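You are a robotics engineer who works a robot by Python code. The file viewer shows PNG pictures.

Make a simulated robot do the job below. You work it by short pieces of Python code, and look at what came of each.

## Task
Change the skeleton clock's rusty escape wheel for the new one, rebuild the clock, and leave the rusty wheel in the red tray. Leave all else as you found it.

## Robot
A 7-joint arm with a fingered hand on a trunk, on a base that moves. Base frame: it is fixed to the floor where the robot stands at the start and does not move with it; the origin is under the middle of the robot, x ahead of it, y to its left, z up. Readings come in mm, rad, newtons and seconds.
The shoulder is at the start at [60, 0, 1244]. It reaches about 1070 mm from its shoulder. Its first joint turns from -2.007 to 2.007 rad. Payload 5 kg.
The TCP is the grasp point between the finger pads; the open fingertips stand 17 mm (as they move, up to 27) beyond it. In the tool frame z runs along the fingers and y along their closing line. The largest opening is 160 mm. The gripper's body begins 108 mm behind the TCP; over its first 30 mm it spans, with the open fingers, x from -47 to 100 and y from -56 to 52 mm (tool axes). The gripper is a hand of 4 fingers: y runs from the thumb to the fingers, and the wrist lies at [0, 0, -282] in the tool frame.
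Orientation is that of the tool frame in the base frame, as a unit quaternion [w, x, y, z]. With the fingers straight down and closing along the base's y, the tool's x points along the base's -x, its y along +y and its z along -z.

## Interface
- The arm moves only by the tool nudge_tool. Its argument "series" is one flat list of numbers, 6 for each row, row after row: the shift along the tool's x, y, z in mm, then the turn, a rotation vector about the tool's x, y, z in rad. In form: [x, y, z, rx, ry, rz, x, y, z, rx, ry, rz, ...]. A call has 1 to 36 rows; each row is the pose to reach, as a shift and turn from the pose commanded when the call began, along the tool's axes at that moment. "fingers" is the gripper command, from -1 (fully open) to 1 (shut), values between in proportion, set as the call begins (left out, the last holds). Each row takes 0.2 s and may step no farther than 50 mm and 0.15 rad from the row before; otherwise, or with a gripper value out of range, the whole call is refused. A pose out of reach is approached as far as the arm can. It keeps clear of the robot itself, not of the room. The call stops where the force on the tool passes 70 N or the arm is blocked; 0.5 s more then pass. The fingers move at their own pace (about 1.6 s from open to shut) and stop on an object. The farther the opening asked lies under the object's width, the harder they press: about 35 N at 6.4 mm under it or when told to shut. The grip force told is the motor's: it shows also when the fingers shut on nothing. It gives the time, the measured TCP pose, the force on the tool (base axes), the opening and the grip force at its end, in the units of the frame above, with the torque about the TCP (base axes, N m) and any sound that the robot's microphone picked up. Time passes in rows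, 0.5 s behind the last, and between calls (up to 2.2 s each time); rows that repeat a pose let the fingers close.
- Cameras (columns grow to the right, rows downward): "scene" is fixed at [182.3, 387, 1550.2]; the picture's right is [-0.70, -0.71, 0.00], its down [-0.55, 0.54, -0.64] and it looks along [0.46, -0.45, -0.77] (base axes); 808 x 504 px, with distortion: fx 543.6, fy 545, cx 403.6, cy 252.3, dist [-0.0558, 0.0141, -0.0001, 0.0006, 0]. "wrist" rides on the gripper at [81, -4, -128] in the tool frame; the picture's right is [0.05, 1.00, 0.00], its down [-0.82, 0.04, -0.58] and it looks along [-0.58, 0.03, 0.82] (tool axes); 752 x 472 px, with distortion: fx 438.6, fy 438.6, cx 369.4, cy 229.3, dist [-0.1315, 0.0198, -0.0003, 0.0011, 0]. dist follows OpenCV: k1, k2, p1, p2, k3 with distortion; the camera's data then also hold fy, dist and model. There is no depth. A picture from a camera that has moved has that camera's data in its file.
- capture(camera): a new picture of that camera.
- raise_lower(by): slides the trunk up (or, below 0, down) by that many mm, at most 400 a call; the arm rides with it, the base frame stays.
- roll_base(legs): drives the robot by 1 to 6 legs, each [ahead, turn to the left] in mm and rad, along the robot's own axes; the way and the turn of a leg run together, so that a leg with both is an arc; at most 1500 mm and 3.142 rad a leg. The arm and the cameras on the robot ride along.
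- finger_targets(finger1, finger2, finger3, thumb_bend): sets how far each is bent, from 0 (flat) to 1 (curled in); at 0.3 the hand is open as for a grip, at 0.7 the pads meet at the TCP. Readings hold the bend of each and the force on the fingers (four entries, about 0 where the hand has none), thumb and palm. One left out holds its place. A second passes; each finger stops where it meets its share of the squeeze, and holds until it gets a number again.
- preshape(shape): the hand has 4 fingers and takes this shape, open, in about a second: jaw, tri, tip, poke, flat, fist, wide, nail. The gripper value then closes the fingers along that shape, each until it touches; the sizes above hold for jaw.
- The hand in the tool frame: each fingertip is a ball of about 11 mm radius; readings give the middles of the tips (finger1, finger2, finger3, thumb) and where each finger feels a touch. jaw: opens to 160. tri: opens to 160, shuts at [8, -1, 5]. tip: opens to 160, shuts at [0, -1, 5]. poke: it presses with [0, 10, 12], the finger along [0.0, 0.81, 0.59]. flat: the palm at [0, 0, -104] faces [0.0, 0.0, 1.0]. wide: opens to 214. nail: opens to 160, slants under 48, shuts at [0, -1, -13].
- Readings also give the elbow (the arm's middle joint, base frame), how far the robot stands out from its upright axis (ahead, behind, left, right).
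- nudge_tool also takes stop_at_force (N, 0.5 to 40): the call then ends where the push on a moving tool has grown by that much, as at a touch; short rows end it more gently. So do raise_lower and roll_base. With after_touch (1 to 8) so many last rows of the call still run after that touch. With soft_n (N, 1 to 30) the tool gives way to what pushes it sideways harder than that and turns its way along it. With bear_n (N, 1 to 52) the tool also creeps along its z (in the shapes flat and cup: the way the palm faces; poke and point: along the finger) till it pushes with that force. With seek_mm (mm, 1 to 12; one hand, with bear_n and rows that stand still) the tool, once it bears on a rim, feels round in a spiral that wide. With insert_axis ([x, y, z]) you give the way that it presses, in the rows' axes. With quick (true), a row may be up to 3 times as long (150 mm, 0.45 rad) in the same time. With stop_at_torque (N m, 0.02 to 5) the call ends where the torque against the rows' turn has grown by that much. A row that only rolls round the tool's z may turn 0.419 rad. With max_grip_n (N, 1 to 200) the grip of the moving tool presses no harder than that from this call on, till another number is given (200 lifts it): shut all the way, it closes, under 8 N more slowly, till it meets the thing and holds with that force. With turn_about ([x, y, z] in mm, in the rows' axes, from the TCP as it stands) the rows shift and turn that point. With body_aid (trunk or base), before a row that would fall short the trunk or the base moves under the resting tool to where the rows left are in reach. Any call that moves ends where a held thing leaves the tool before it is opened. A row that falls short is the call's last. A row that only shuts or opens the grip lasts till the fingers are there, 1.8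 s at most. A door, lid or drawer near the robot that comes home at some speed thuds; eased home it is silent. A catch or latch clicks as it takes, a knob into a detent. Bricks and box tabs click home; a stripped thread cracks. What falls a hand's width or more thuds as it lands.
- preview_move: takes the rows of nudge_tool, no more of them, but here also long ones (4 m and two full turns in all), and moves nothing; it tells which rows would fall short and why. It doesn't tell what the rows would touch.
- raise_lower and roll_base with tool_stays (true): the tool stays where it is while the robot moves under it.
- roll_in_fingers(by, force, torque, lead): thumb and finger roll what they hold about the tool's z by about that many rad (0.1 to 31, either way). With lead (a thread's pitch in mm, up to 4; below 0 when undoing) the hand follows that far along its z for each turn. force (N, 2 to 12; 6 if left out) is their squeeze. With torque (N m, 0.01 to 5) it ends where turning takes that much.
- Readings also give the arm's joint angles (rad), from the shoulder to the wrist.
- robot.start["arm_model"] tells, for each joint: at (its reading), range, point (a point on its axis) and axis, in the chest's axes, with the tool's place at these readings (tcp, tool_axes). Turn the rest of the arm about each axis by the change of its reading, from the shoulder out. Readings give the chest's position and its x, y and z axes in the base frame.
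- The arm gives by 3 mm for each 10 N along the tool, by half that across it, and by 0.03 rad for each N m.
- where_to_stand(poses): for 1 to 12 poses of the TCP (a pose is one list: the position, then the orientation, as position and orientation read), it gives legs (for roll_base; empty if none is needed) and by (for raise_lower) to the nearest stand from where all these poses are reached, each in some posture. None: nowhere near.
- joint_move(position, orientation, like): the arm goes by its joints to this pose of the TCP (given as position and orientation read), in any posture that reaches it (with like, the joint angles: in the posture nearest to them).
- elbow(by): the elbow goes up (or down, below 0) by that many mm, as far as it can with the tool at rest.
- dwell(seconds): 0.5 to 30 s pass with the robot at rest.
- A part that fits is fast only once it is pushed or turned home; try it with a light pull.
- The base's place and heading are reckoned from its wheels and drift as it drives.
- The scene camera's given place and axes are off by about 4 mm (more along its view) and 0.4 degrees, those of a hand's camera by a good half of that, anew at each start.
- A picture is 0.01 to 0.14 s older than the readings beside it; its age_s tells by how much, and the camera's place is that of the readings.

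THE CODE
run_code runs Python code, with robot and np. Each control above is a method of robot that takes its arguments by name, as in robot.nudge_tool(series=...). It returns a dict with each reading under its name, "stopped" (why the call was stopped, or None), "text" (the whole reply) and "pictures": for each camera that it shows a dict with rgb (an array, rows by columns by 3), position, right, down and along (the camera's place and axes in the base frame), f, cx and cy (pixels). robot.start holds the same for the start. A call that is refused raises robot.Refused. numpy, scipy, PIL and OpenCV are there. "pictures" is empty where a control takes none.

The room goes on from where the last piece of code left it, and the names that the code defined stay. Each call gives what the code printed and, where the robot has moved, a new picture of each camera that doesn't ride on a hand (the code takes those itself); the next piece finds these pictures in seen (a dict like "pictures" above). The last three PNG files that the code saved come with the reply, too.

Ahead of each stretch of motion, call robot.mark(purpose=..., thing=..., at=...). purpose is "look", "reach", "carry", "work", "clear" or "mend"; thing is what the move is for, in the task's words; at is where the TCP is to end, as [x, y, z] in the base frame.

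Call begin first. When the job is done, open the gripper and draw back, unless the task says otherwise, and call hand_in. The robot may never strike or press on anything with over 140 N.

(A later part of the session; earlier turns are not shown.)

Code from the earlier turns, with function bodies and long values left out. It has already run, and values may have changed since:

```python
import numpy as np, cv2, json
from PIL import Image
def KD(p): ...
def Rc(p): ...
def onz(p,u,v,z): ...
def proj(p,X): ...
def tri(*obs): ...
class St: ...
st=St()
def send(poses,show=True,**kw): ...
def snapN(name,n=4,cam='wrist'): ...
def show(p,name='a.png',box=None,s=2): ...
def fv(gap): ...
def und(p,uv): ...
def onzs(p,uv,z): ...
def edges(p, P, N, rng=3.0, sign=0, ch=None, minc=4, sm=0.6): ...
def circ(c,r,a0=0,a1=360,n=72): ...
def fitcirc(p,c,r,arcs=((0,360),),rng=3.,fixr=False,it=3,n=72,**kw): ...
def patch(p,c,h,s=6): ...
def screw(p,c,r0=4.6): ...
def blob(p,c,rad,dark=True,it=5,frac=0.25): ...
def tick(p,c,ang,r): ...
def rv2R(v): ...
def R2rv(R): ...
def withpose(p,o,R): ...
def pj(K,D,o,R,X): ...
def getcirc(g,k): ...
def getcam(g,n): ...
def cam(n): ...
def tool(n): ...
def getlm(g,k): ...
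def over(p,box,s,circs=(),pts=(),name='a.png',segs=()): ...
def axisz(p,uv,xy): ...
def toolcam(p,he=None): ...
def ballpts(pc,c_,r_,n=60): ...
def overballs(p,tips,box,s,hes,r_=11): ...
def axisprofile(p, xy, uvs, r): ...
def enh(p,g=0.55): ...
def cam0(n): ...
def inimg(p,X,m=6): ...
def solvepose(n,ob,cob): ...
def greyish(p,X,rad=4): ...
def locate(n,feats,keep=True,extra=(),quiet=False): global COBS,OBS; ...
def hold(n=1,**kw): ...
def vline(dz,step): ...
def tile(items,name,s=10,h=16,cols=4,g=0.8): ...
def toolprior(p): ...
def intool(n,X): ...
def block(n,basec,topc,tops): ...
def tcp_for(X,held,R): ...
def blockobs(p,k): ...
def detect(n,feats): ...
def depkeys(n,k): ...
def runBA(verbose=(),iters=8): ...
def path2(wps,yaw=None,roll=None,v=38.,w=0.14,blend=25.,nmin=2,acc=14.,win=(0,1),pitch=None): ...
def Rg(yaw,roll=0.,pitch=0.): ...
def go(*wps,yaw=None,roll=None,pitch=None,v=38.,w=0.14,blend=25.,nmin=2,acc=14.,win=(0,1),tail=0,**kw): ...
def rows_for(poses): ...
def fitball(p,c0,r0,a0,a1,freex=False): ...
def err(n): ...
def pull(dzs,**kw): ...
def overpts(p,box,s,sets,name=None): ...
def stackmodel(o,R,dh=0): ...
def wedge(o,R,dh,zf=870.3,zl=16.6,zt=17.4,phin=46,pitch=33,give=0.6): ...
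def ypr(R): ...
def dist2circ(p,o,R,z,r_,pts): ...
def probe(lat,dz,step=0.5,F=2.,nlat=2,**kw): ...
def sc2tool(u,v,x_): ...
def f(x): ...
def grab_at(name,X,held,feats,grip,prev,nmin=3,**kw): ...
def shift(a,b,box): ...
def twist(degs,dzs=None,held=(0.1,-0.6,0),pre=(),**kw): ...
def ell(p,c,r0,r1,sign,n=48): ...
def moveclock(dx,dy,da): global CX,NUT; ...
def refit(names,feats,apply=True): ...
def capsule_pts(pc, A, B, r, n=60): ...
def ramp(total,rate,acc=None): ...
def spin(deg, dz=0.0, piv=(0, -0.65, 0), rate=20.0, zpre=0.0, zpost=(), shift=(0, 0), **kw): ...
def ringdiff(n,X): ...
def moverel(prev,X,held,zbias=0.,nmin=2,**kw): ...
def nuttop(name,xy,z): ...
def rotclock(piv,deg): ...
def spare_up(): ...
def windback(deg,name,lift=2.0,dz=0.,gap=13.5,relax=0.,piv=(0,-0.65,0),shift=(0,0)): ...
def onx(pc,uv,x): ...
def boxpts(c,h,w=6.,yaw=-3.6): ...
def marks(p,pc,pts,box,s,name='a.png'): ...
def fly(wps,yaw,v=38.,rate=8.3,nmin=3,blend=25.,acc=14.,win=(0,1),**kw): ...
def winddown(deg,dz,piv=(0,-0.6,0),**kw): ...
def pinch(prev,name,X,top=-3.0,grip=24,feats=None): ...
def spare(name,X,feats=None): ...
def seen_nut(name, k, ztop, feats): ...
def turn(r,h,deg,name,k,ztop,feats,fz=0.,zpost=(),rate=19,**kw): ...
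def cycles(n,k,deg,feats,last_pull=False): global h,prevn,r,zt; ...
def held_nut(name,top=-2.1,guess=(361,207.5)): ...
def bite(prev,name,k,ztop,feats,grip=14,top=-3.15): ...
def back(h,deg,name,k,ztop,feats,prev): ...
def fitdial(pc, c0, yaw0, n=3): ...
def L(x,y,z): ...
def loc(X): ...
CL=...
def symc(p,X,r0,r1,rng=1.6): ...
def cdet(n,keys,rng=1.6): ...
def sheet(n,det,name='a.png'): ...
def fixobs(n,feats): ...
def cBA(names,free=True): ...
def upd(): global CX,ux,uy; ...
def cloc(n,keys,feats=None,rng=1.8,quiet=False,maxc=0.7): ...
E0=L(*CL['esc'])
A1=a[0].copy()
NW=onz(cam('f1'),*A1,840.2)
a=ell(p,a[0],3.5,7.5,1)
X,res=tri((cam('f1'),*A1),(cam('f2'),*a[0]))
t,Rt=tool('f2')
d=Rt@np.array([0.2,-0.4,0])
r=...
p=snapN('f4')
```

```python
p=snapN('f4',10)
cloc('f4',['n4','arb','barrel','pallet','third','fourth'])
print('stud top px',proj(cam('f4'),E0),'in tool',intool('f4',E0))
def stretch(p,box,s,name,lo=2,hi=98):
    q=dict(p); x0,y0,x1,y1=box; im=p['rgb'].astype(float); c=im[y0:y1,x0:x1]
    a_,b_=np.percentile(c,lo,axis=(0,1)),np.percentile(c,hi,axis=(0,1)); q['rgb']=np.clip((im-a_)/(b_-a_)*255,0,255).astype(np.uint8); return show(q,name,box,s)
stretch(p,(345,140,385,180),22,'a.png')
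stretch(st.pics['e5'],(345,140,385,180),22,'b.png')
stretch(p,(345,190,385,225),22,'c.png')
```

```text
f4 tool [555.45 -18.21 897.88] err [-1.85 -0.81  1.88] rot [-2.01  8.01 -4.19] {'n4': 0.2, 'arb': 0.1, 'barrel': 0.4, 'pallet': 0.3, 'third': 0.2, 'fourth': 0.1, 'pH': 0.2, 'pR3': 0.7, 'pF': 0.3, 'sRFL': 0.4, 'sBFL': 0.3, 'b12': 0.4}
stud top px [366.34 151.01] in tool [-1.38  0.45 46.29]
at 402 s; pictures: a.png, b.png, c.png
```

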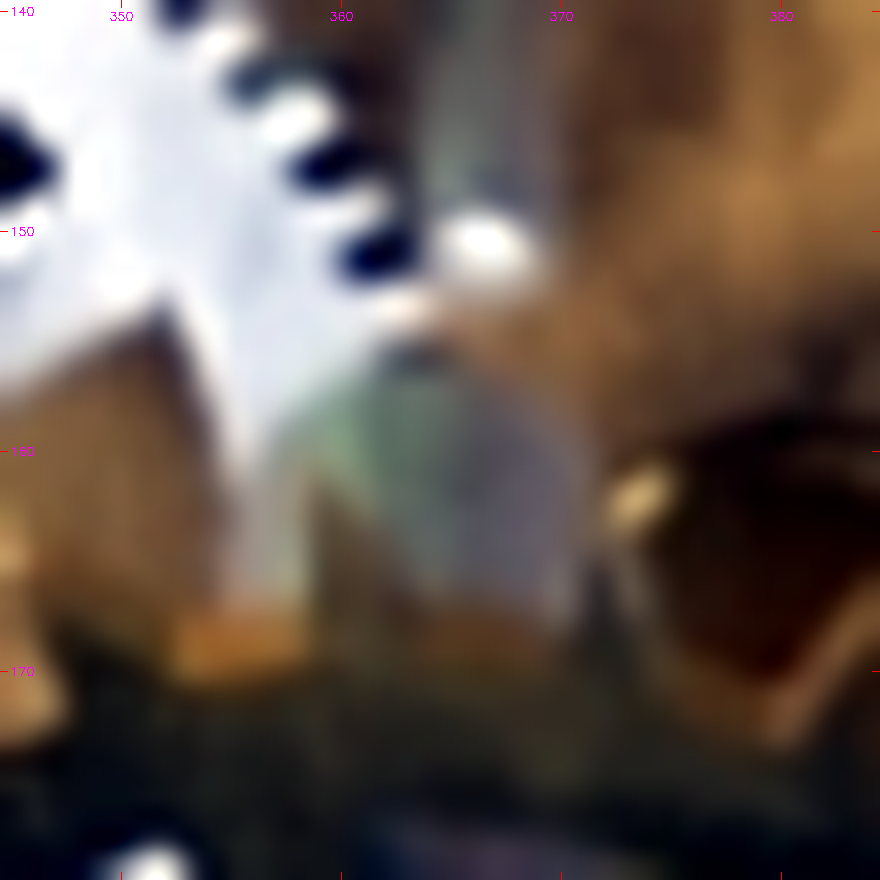

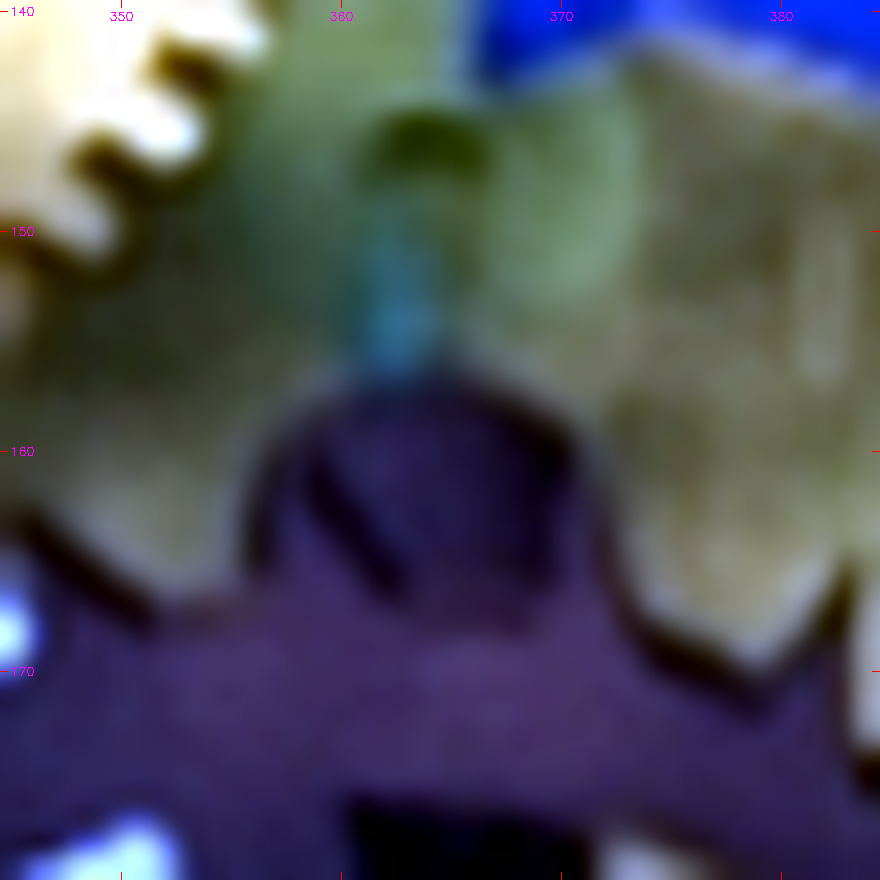

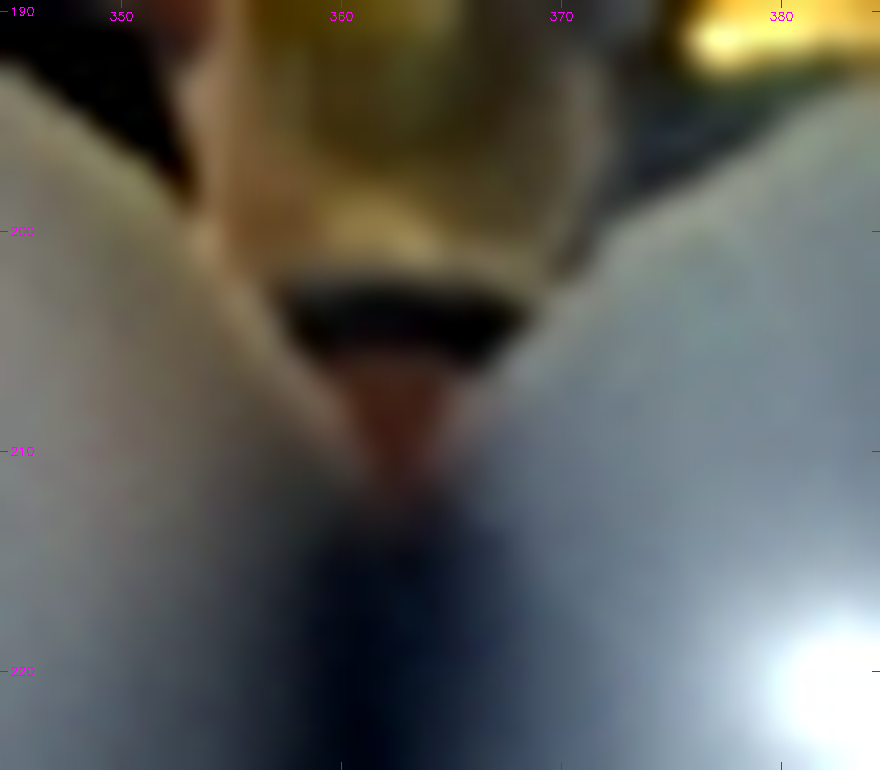

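```python
pc=toolcam(st.pics['f4'])
for z in (31,31.7,32.5): print(z,onz(pc,363.9,162.5,z),onz(pc,363.8,163.3,z))
print('e5 axis at foot',intool('e5',np.r_[E0[:2],832.3]),'e3 top',intool('e3',E0))
for z in (-3,-3.6,-4.2): print(z,onz(pc,362.7,210.2,z))
FT=onz(pc,363.9,162.5,31.9); print(FT)
r=moverel('f4',E0+[0,0,3.5],FT,nmin=3,tail=1)
p=snapN('f5',8); cloc('f5',['n4','arb','barrel','pallet','third','fourth'])
print('stud top px',proj(cam('f5'),E0),'in tool',intool('f5',E0))
t,Rt=tool('f5'); print('foot world - stud',t+Rt@FT-E0)
stretch(p,(345,135,385,175),22,'a.png')
```

```text
31 [ 0.59 -0.59 31.  ] [ 0.22 -0.62 31.  ]
31.7 [ 0.24 -0.58 31.7 ] [-0.13 -0.61 31.7 ]
32.5 [-0.16 -0.57 32.5 ] [-0.54 -0.6  32.5 ]
e5 axis at foot [-0.1  -0.87 31.75] e3 top [ 1.62 -1.26 -3.63]
-3 [-0.83 -0.66 -3.  ]
-3.6 [-0.44 -0.68 -3.6 ]
-4.2 [-0.06 -0.69 -4.2 ]
[ 0.14 -0.58 31.9 ]
t 402.6 stop None | pos [557.4, -18.4, 884.5] cmd [559.02 -17.43 885.09] d [-1.62 -0.97 -0.59] drot [-4.  7. -5.] | F [-0.5, 0.6, -0.9] T [0.0, -0.05, 0.02] gap 0.0 gf 10.0 ff [0.0, 7.4, 0.0, 0.0, 7.5, 0.1]
    touch: [-, [-0.2, 2.0, -3.1], -, [0.1, -3.5, -1.6]] / joints allow a turn about the tool's z of: [5.411, -2.618]
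f5 tool [557.2  -18.58 886.14] err [-1.83 -1.15  1.05] rot [-3.9   7.84 -4.42] {'n4': 0.2, 'arb': 0.7, 'barrel': 0.3, 'pallet': 0.3, 'third': 0.2, 'pH': 3.1, 'pM': 1.3, 'pR3': 0.8, 'pF': 0.3, 'sRFL': 0.3, 'sBFL': 0.3, 'b12': 0.3}
stud top px [364.76 159.16] in tool [ 0.38 -0.25 34.56]
foot world - stud [ 0.03 -0.39  2.66]
at 403 s; pictures: scene, a.png
```

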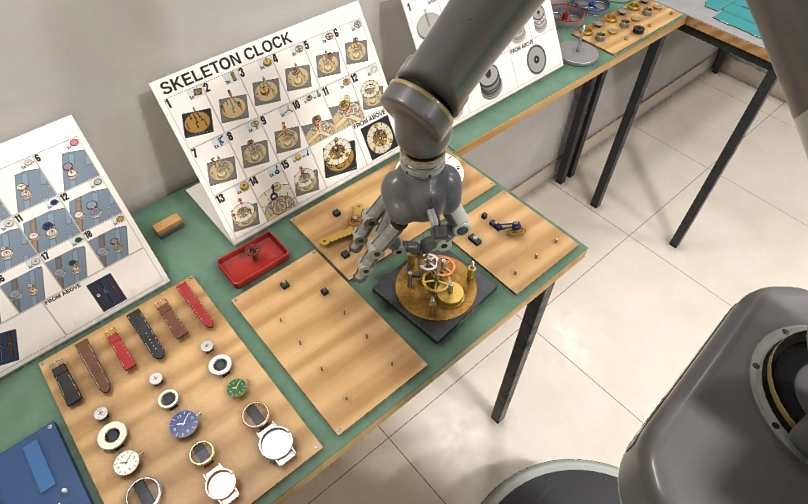

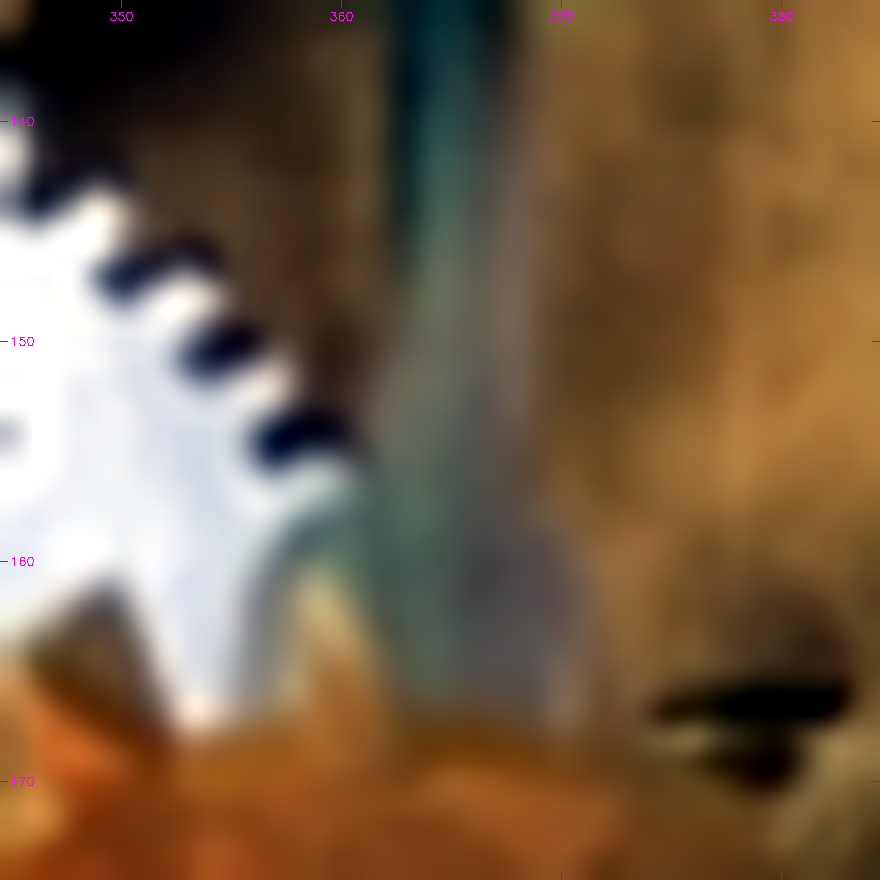

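```python
def down(dzs,shift=(0,0),thr=2.,**kw):
    P0=st.p.copy(); s=np.r_[shift,0]
    pp=[(P0+s+[0,0,z],st.R) for z in dzs]
    r=send(pp,stop_at_force=thr,**kw)
    if r['stopped']:
        import re
        m=re.search(r'row (\d+)',r['stopped']); k=int(m.group(1)) if m else len(dzs)
        zlo=dzs[k-1]; zhi=dzs[k-2] if k>1 else 0
        st.p=P0+s+[0,0,0.5*(zlo+zhi)]; print('stopped between',zhi,zlo,'st.p',st.p)
    return r
robot.mark(purpose='carry',thing='the new escape wheel',at=[557.,-18.,848.4])
r=down([-1,-2,-3,-4,-5,-6.5,-8,-10],shift=(0,0.45))
p=snapN('f6',6); cloc('f6',['n4','arb','barrel','pallet','third'])
t,Rt=tool('f6'); print('foot world - stud',t+Rt@FT-E0)
show(enh(p,0.7),'b.png',(310,110,430,230),7)
```

```text
t 404.7 stop None | pos [557.5, -17.4, 875.8] cmd [559.02 -16.98 875.09] d [-1.52 -0.42  0.71] drot [-5.  6. -5.] | F [-0.5, 0.1, -0.4] T [0.0, 0.02, 0.01] gap 0.0 gf 9.9 ff [0.0, 7.7, 0.1, 0.0, 7.9, 0.0]
    touch: [-, [0.3, 2.9, -3.3], -, [0.2, -5.1, -2.6]] / joints allow a turn about the tool's z of: [5.411, -2.618]
f6 tool [557.73 -16.84 876.59] err [-1.3   0.14  1.5 ] rot [-3.48  6.86 -4.64] {'n4': 0.1, 'arb': 0.6, 'barrel': 0.3, 'pallet': 0.2, 'third': 0.1, 'pM': 1.8, 'pR3': 0.7, 'pF': 0.2, 'sRFL': 0.1, 'sBFL': 0.3}
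foot world - stud [ 0.59  1.36 -6.88]
at 405 s; pictures: scene, b.png
```

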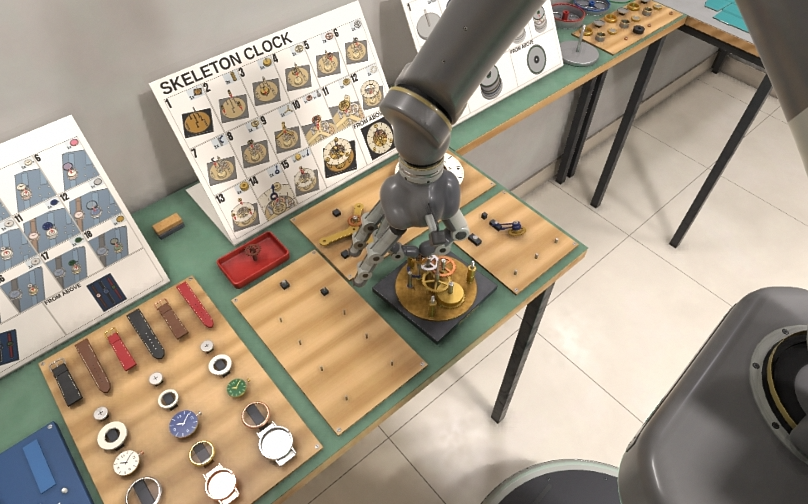

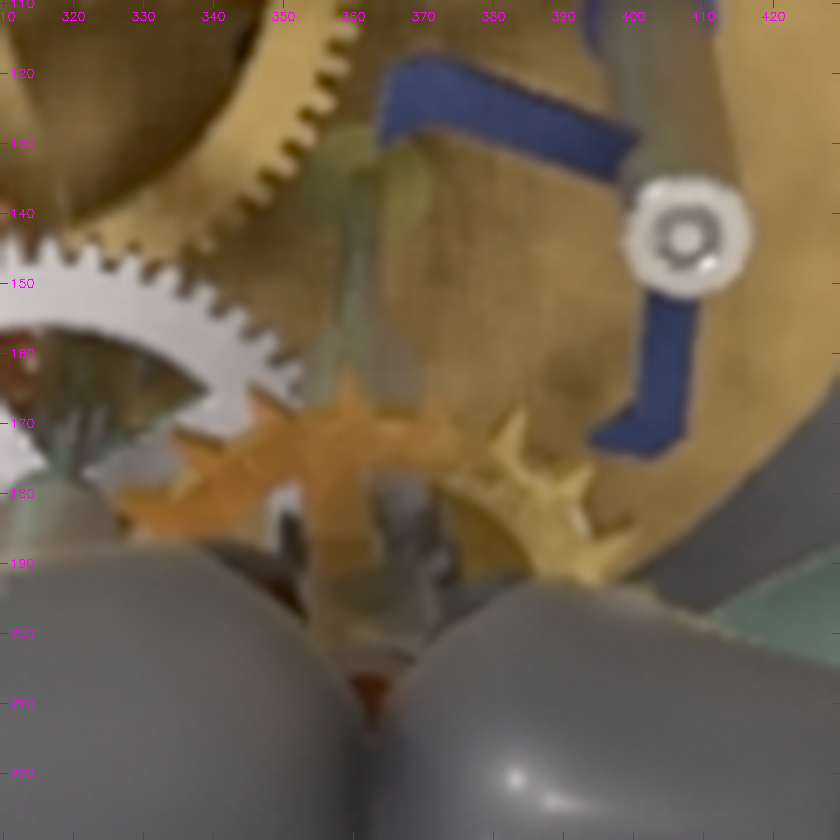

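```python
r=down([-2,-5,-9,-13,-16,-18,-19],shift=(-0.4,-0.8),thr=2.5)
p=snapN('f7',6); cloc('f7',['n4','arb','barrel','pallet'])
t,Rt=tool('f7'); print('foot world - stud',t+Rt@FT-E0, 'top',t+Rt@np.array([-0.4,-0.7,-3.5])-E0)
show(enh(p,0.7),'b.png',(310,120,430,240),7)
```

```text
t 406.4 stop None | pos [556.9, -18.6, 857.0] cmd [558.62 -17.78 856.09] d [-1.72 -0.82  0.91] drot [-5.  6. -5.] | F [0.0, 0.3, 0.0] T [0.0, -0.02, 0.0] gap 0.0 gf 9.9 ff [0.0, 7.7, 0.1, 0.0, 7.4, 0.1]
    touch: [-, [-0.7, 1.3, -3.5], -, [-0.2, -3.6, -1.8]] / joints allow a turn about the tool's z of: [5.411, -2.618]
f7 tool [556.44 -17.89 857.25] err [-2.18 -0.11  1.15] rot [-4.63  6.39 -4.3 ] {'n4': 0.0, 'arb': 1.2, 'barrel': 0.2, 'pallet': 0.2, 'pM': 3.7, 'pF': 0.2, 'sRFL': 0.1, 'sRBL': 0.7, 'sBFL': 0.3}
foot world - stud [ -0.68   0.27 -26.23] top [-0.07  0.03  9.17]
at 406 s; pictures: scene, b.png
```

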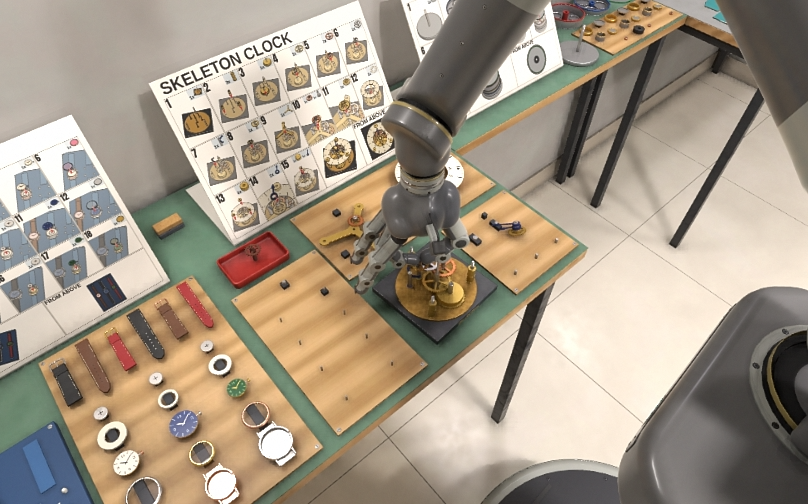

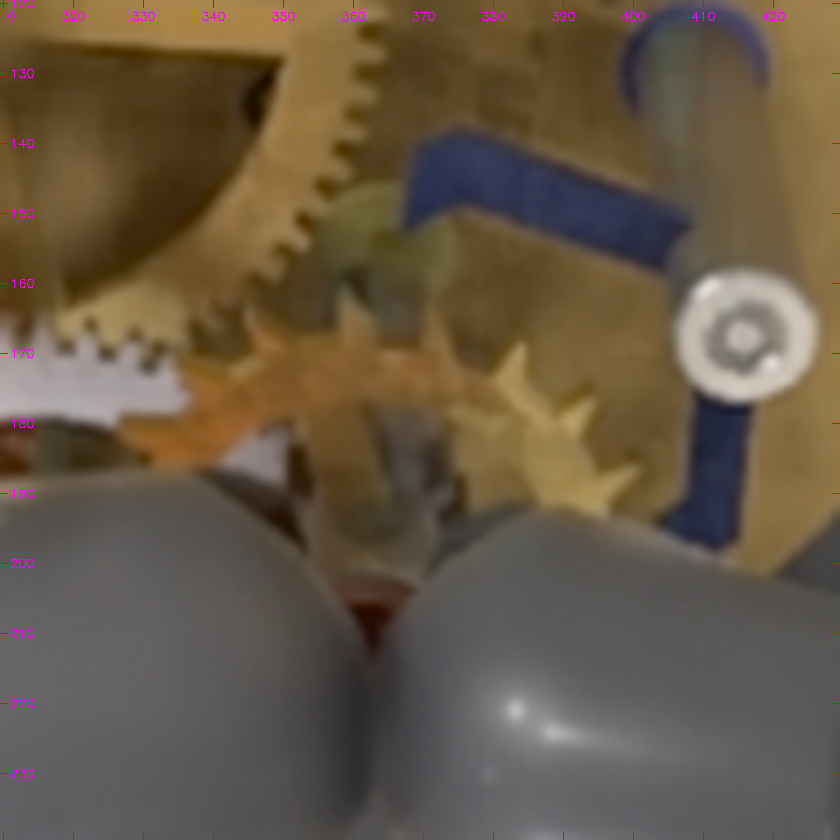

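```python
r=down([-1.5,-3,-4.5,-6,-7,-8,-9,-10,-10.8],thr=2.)
p=snapN('f8',6); cloc('f8',['n4','arb','barrel','pallet'])
t,Rt=tool('f8'); print('foot world - stud',t+Rt@FT-E0, 'top',t+Rt@np.array([-0.4,-0.7,-3.5])-E0)
show(enh(p,0.7),'b.png',(310,120,430,240),7)
```

```text
t 407.9 stop stopped in row 5: the force on the tool changed by as much as was asked; the commanded pose now lies on the row's line, as far along as the tool got | pos [556.8, -16.7, 852.8] cmd [558.62 -17.78 845.29] d [-1.82  1.08  7.51] drot [-5.  6. -5.] | F [-1.0, 0.8, -0.2] T [-0.04, -0.02, 0.0] gap 0.0 gf 10.1 ff [0.0, 7.6, 0.0, 0.0, 7.6, 0.0]
    touch: [-, [-0.4, 1.6, -2.2], -, [0.1, -3.4, -2.1]] / joints allow a turn about the tool's z of: [5.411, -2.618] / stopped in row 5: the force on the tool changed by as much as was asked; the commanded pose now lies on the row's line, as far along as the tool got
stopped between -6 -7 st.p [558.62 -17.78 849.59]
f8 tool [556.99 -17.93 852.82] err [-1.63 -0.15  3.23] rot [-4.32  6.   -4.63] {'n4': 0.1, 'arb': 1.7, 'barrel': 0.3, 'pallet': 0.1, 'pM': 4.9, 'pF': 0.2, 'sRBL': 0.2, 'sBFL': 0.3}
foot world - stud [ -0.12   0.24 -30.66] top [ 0.47 -0.01  4.74]
at 408 s; pictures: scene, b.png
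```

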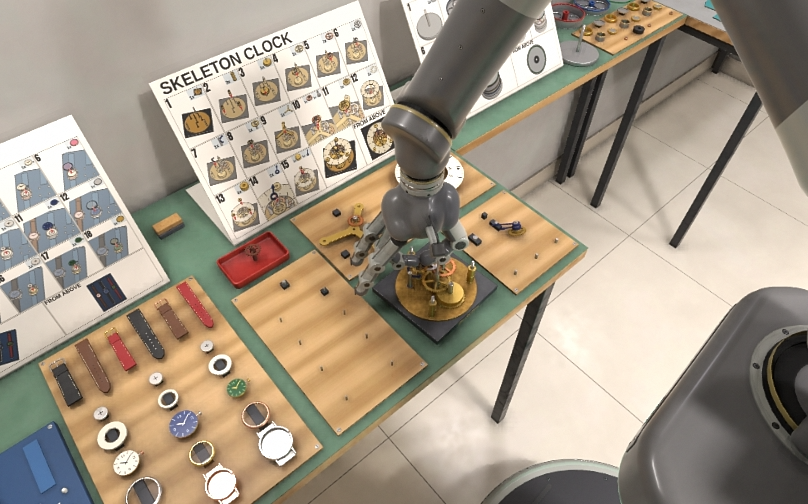

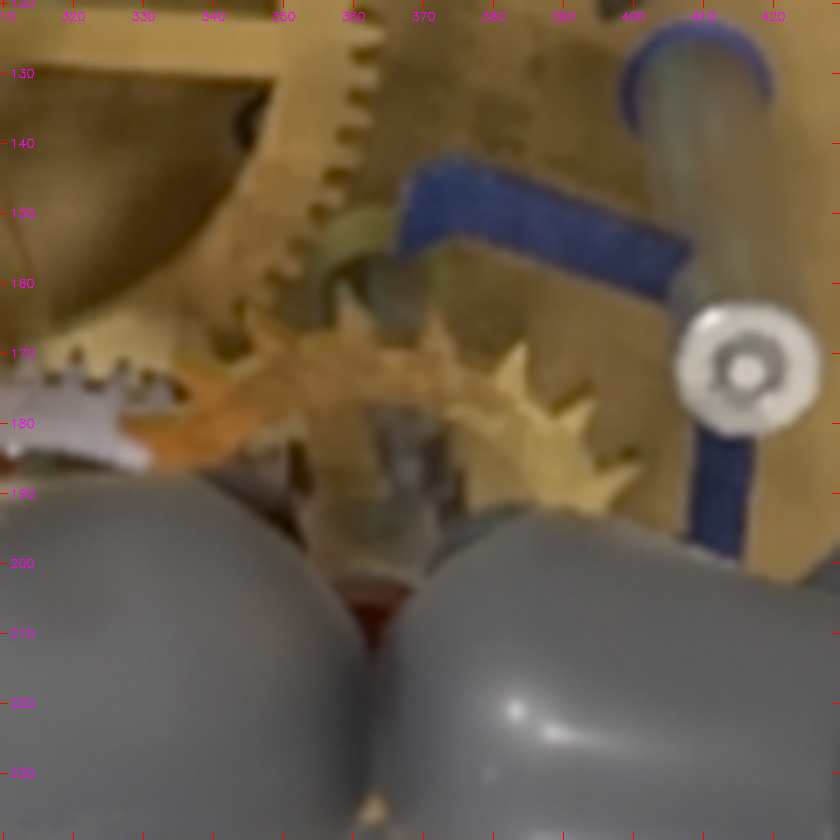

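```python
def rect(n,c,z,half=25,s=16,g=0.7,pc=None):
    pc=cam(n) if pc is None else pc; N=int(2*half*s)
    # picture up = +x, left = +y
    ii,jj=np.mgrid[0:N,0:N]; X=np.stack([c[0]+half-(ii+.5)/s,c[1]+half-(jj+.5)/s,np.full((N,N),z)],-1).reshape(-1,3)
    K,D=KD(pc); Xc=(X-np.array(pc['position']))@Rc(pc); x=Xc[:,:2]/Xc[:,2:]; r2=(x**2).sum(1,keepdims=True)
    xd=x*(1+D[0]*r2+D[1]*r2**2)+np.c_[2*D[2]*x[:,0]*x[:,1]+D[3]*(r2[:,0]+2*x[:,0]**2),D[2]*(r2[:,0]+2*x[:,1]**2)+2*D[3]*x[:,0]*x[:,1]]
    u=(K[0,0]*xd[:,0]+K[0,2]).reshape(N,N).astype(np.float32); v=(K[1,1]*xd[:,1]+K[1,2]).reshape(N,N).astype(np.float32)
    I=cv2.remap(pc['rgb'],u,v,cv2.INTER_CUBIC); return (255*(I/255.)**g).astype(np.uint8)
F4=L(*CL['fourth'])
Is=[rect(n,F4,840.5,26,9) for n in ('f4','f6','f7','f8')]
for I in Is: cv2.circle(I,(234,234),3,(255,0,0),-1); cv2.circle(I,(234,234),int(19*9),(255,0,0),1)
Image.fromarray(np.vstack([np.hstack(Is[:2]),np.hstack(Is[2:])])).save('a.png')
W1=np.r_[NW[:2],0]
Is=[rect('f1',W1,831,16,16),rect('f2',W1,831,16,16),rect('e3',E0,842.3,16,16,0.5),rect('f8',E0,847,16,16)]
for I in Is: cv2.circle(I,(256,256),3,(255,0,0),-1); cv2.circle(I,(256,256),int(4.5*16),(255,0,0),1)
Image.fromarray(np.vstack([np.hstack(Is[:2]),np.hstack(Is[2:])])).save('b.png')
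```

```text
at 408 s; pictures: a.png, b.png
```

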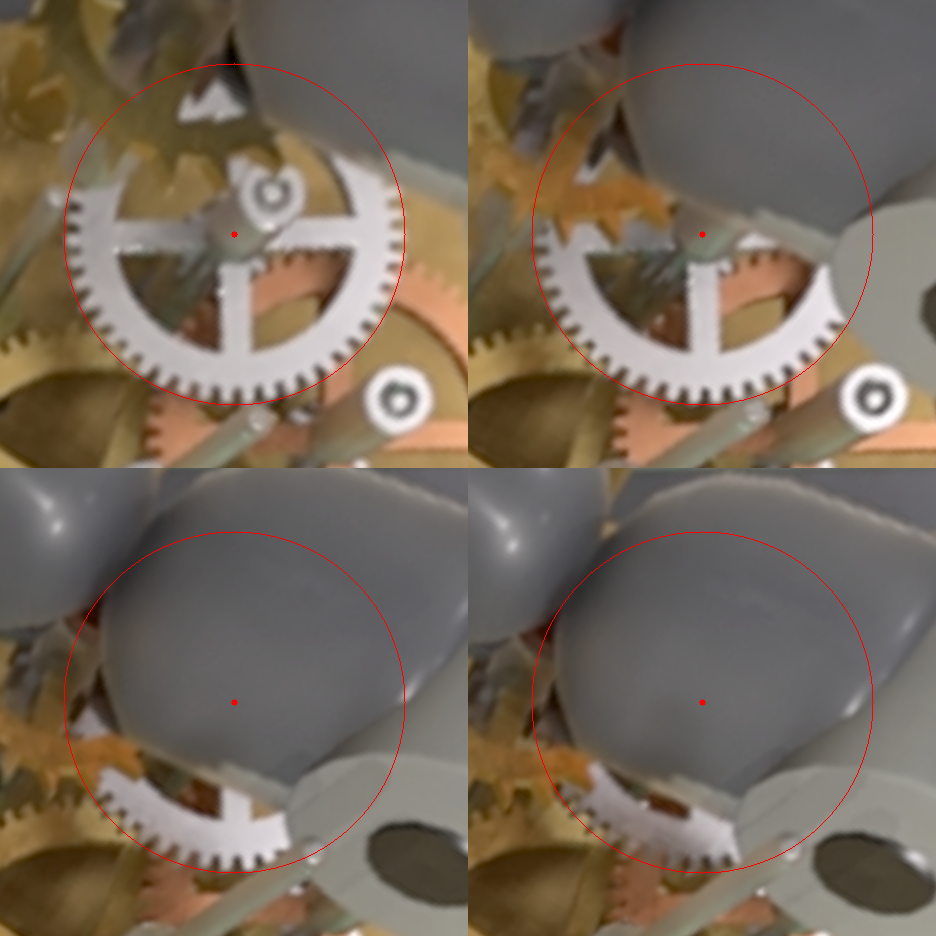

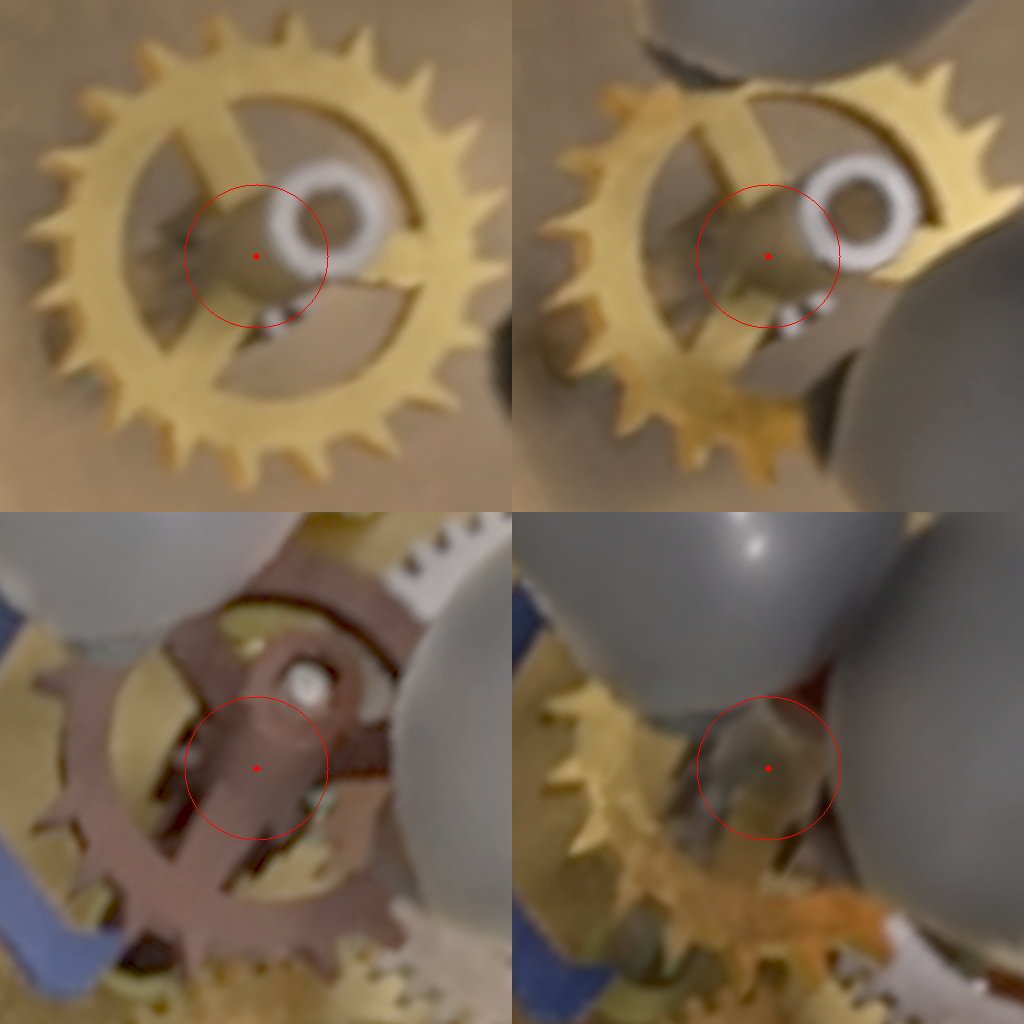

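```python
st.p[2]=851.7
robot.mark(purpose='work',thing='the new escape wheel',at=[557.,-18.,848.4])
def twistdown(dyaw,dzs,thr=2.,up=0.4):
    P0=st.p.copy(); y0=st.yaw; n=max(1,int(np.ceil(abs(dyaw)/6.5)))
    pp=[(P0+[0,0,up],Rg(y0+dyaw*(k+1)/n,st.roll,st.pitch)) for k in range(n)]+[(P0+[0,0,z],Rg(y0+dyaw,st.roll,st.pitch)) for z in dzs]
    r=send(pp,stop_at_force=thr); st.yaw=y0+dyaw
    if r['stopped']:
        import re
        m=re.search(r'row (\d+)',r['stopped']); k=int(m.group(1)) if m else len(pp)
        if k<=n: st.yaw=y0+dyaw*(k-0.5)/n; st.R=Rg(st.yaw,st.roll,st.pitch)
        st.p=pp[max(0,k-3)][0].copy(); print('stopped row',k,'st.p',st.p)
    return r
r=twistdown(11,[-0.6,-1.6,-2.6,-3.6,-4.6,-5.4,-6.0])
p=snapN('f9',6); cloc('f9',['n4','arb','barrel','pallet'])
t,Rt=tool('f9'); print('foot world - stud',t+Rt@FT-E0, 'top',t+Rt@np.array([-0.4,-0.7,-3.5])-E0)
show(enh(p,0.7),'b.png',(310,120,430,240),7)
```

```text
t 408.7 stop stopped in row 2: the force on the tool changed by as much as was asked; the commanded pose now lies on the row's line, as far along as the tool got | pos [556.9, -16.6, 853.3] cmd [558.62 -17.78 845.7 ] d [-1.72  1.18  7.6 ] drot [  -3.    5. -181.] | F [-1.3, 0.5, 0.1] T [0.01, 0.0, 0.02] gap 0.0 gf 9.8 ff [0.0, 7.7, 0.1, 0.0, 7.3, 0.1]
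    touch: [-, [-0.2, 2.3, -3.2], -, [-0.5, -4.6, -1.8]] / joints allow a turn about the tool's z of: [5.411, -2.618] / stopped in row 2: the force on the tool changed by as much as was asked; the commanded pose now lies on the row's line, as far along as the tool got
stopped row 2 st.p [558.62 -17.78 852.1 ]
f9 tool [557.12 -17.83 853.19] err [-1.5  -0.05  1.09] rot [  -3.47    5.7  -132.82] {'n4': 0.1, 'arb': 1.9, 'barrel': 0.3, 'pallet': 0.1, 'pF': 0.4, 'sRBL': 2.1, 'sBFL': 0.4}
foot world - stud [  0.02   0.37 -30.29] top [0.62 0.09 5.11]
at 409 s; pictures: scene, b.png
```

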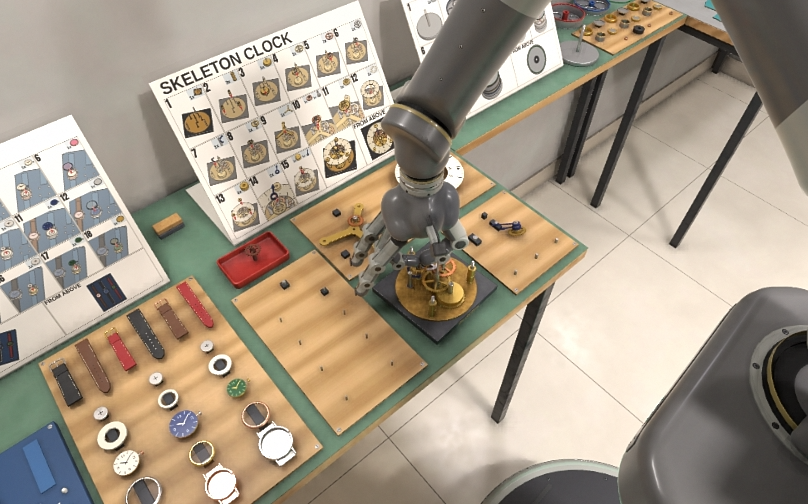

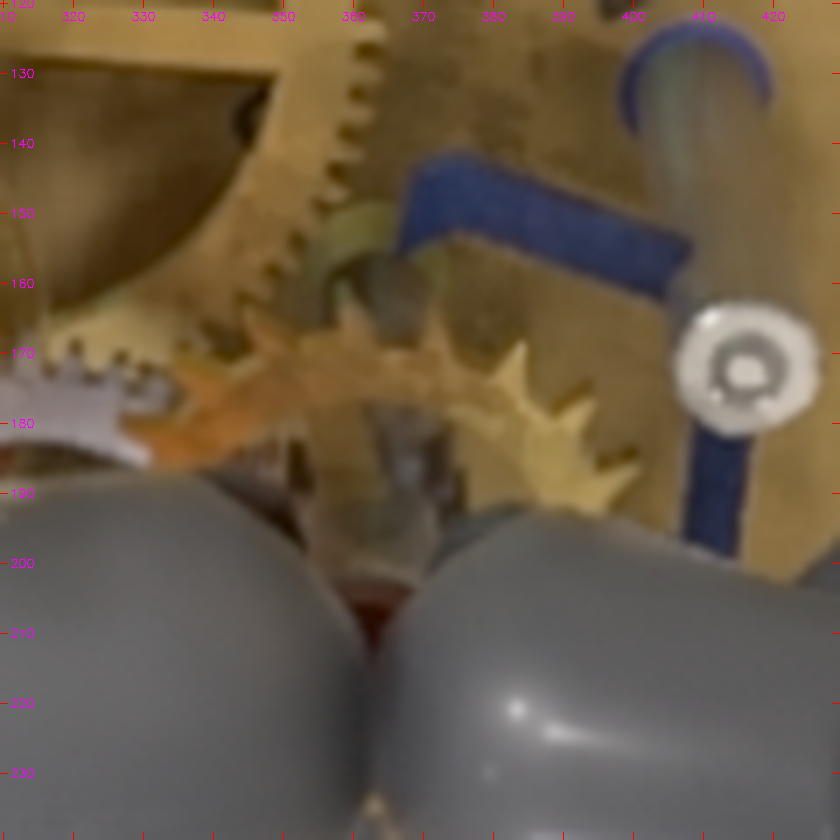

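```python
st.yaw=-34+(11-np.degrees(0.181-0.005)); st.R=Rg(st.yaw); print(st.yaw)
P0=st.p.copy(); y0=st.yaw
r=send([(P0+[-0.3,-0.1,0.2],Rg(y0+5.5)),(P0+[-0.3,-0.1,0.2],Rg(y0+11))]); st.yaw=y0+11
r=down([-0.8,-1.7,-2.6,-3.6,-4.6,-5.5,-6.3],thr=2.6)
p=snapN('f10',6); cloc('f10',['n4','arb','barrel','pallet'])
t,Rt=tool('f10'); print('foot world - stud',t+Rt@FT-E0, 'top',t+Rt@np.array([-0.4,-0.7,-3.5])-E0)
show(enh(p,0.7),'b.png',(310,120,430,240),7)
```

```text
-33.08405719430249
t 409.5 stop None | pos [556.7, -16.7, 853.2] cmd [558.32 -17.88 852.3 ] d [-1.62  1.18  0.9 ] drot [-5.  7. -5.] | F [-1.5, 2.0, 0.7] T [-0.03, 0.01, -0.02] gap 0.0 gf 10.0 ff [0.0, 7.9, 0.0, 0.1, 7.3, 0.0]
    touch: [-, [0.3, 1.7, -2.3], -, [0.3, -4.1, -2.3]] / joints allow a turn about the tool's z of: [5.585, -2.443]
t 411.7 stop stopped in row 7: the force on the tool changed by as much as was asked; the commanded pose now lies on the row's line, as far along as the tool got | pos [557.1, -18.1, 847.3] cmd [558.32 -17.88 846.  ] d [-1.22 -0.22  1.3 ] drot [-5.  7. -9.] | F [0.5, -0.6, 0.6] T [0.03, 0.0, -0.01] gap 0.0 gf 10.1 ff [0.0, 8.2, 0.1, 0.0, 8.2, 0.0]
    touch: [-, [-0.3, 1.5, -2.7], -, [0.3, -4.0, -2.5]] / joints allow a turn about the tool's z of: [5.585, -2.443] / stopped in row 7: the force on the tool changed by as much as was asked; the commanded pose now lies on the row's line, as far along as the tool got
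stopped between -5.5 -6.3 st.p [558.32 -17.88 846.4 ]
f10 tool [556.73 -17.92 848.13] err [-1.6  -0.04  1.73] rot [-4.6   5.61 -7.76] {'n4': 0.2, 'arb': 2.3, 'barrel': 0.4, 'pallet': 0.7, 'pM': 0.5, 'pE': 0.4, 'sBFR': 0.5, 'sBFL': 1.3, 'b12': 0.1}
foot world - stud [ -0.28   0.16 -35.35] top [ 0.37 -0.    0.05]
at 412 s; pictures: scene, b.png
```

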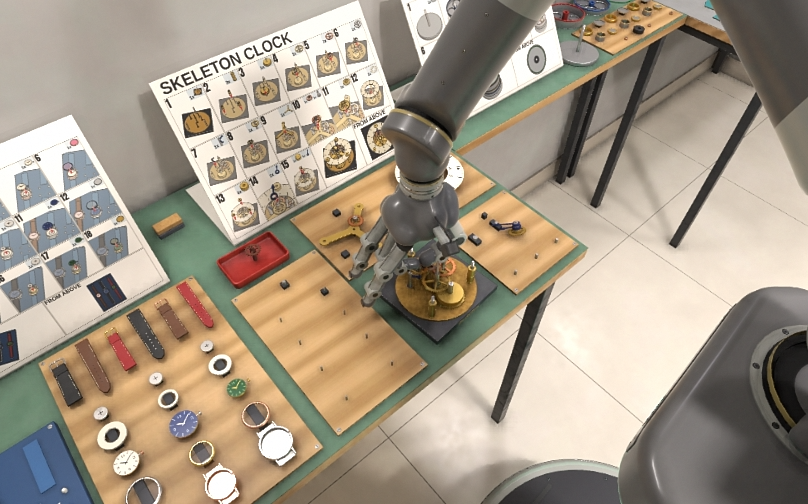

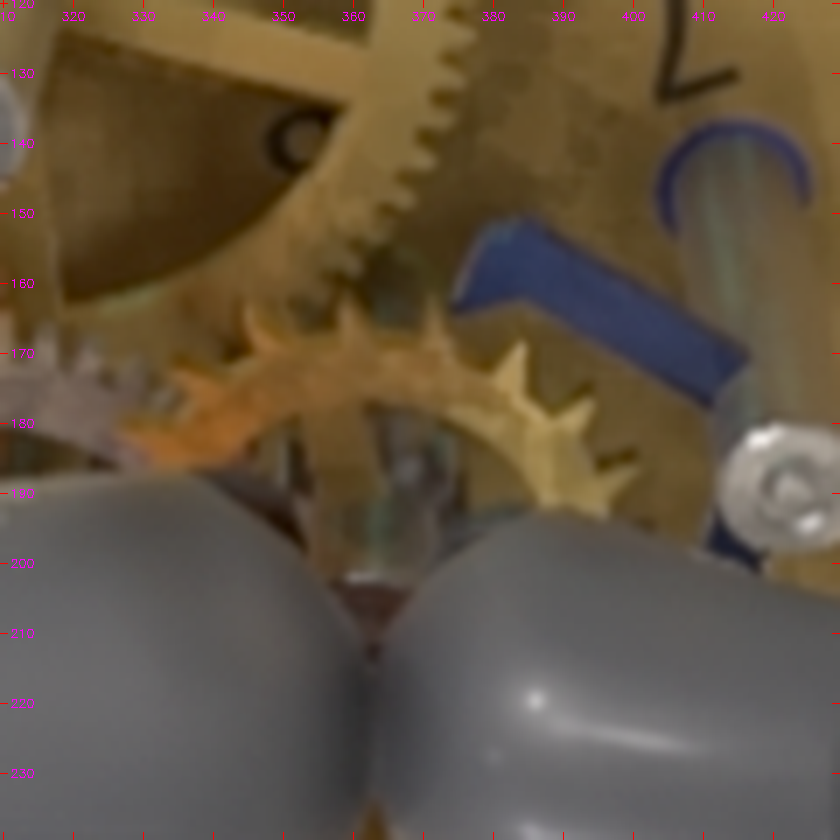

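```python
st.p[2]=847.0
robot.mark(purpose='clear',thing='the new escape wheel',at=[557.,-18.,895.])
r=pull([0,0.3,2,8,20,35,48],fingers=fv(7))
p=snapN('f11',6); cloc('f11',['n4','arb','barrel','pallet','third','fourth','esc'])
show(enh(p,0.7),'b.png',(290,90,450,210),6); show(enh(p,0.7),'a.png',None,1.6)
```

```text
t 414.1 stop None | pos [556.1, -19.1, 896.5] cmd [558.32 -17.88 895.  ] d [-2.22 -1.22  1.5 ] drot [-4.  3. -9.] | F [-0.3, -0.6, -1.4] T [0.02, 0.01, 0.0] gap 7.0 gf 0.0 ff [0.1, 0.0, 0.1, 0.0, 0.0, 0.1]
    joints allow a turn about the tool's z of: [5.585, -2.269]
f11 tool [556.8  -18.52 897.  ] err [-1.52 -0.64  2.  ] rot [-5.1   3.95 -8.55] {'n4': 0.1, 'arb': 1.7, 'barrel': 0.6, 'pallet': 0.3, 'third': 0.1, 'fourth': 0.3, 'esc': 0.9, 'pH': 0.3, 'pM': 0.1, 'pR3': 1.4, 'pF': 0.6, 'sRBR': 1.2, 'sBFL': 0.1, 'b12': 0.2}
at 414 s; pictures: scene, b.png, a.png
```

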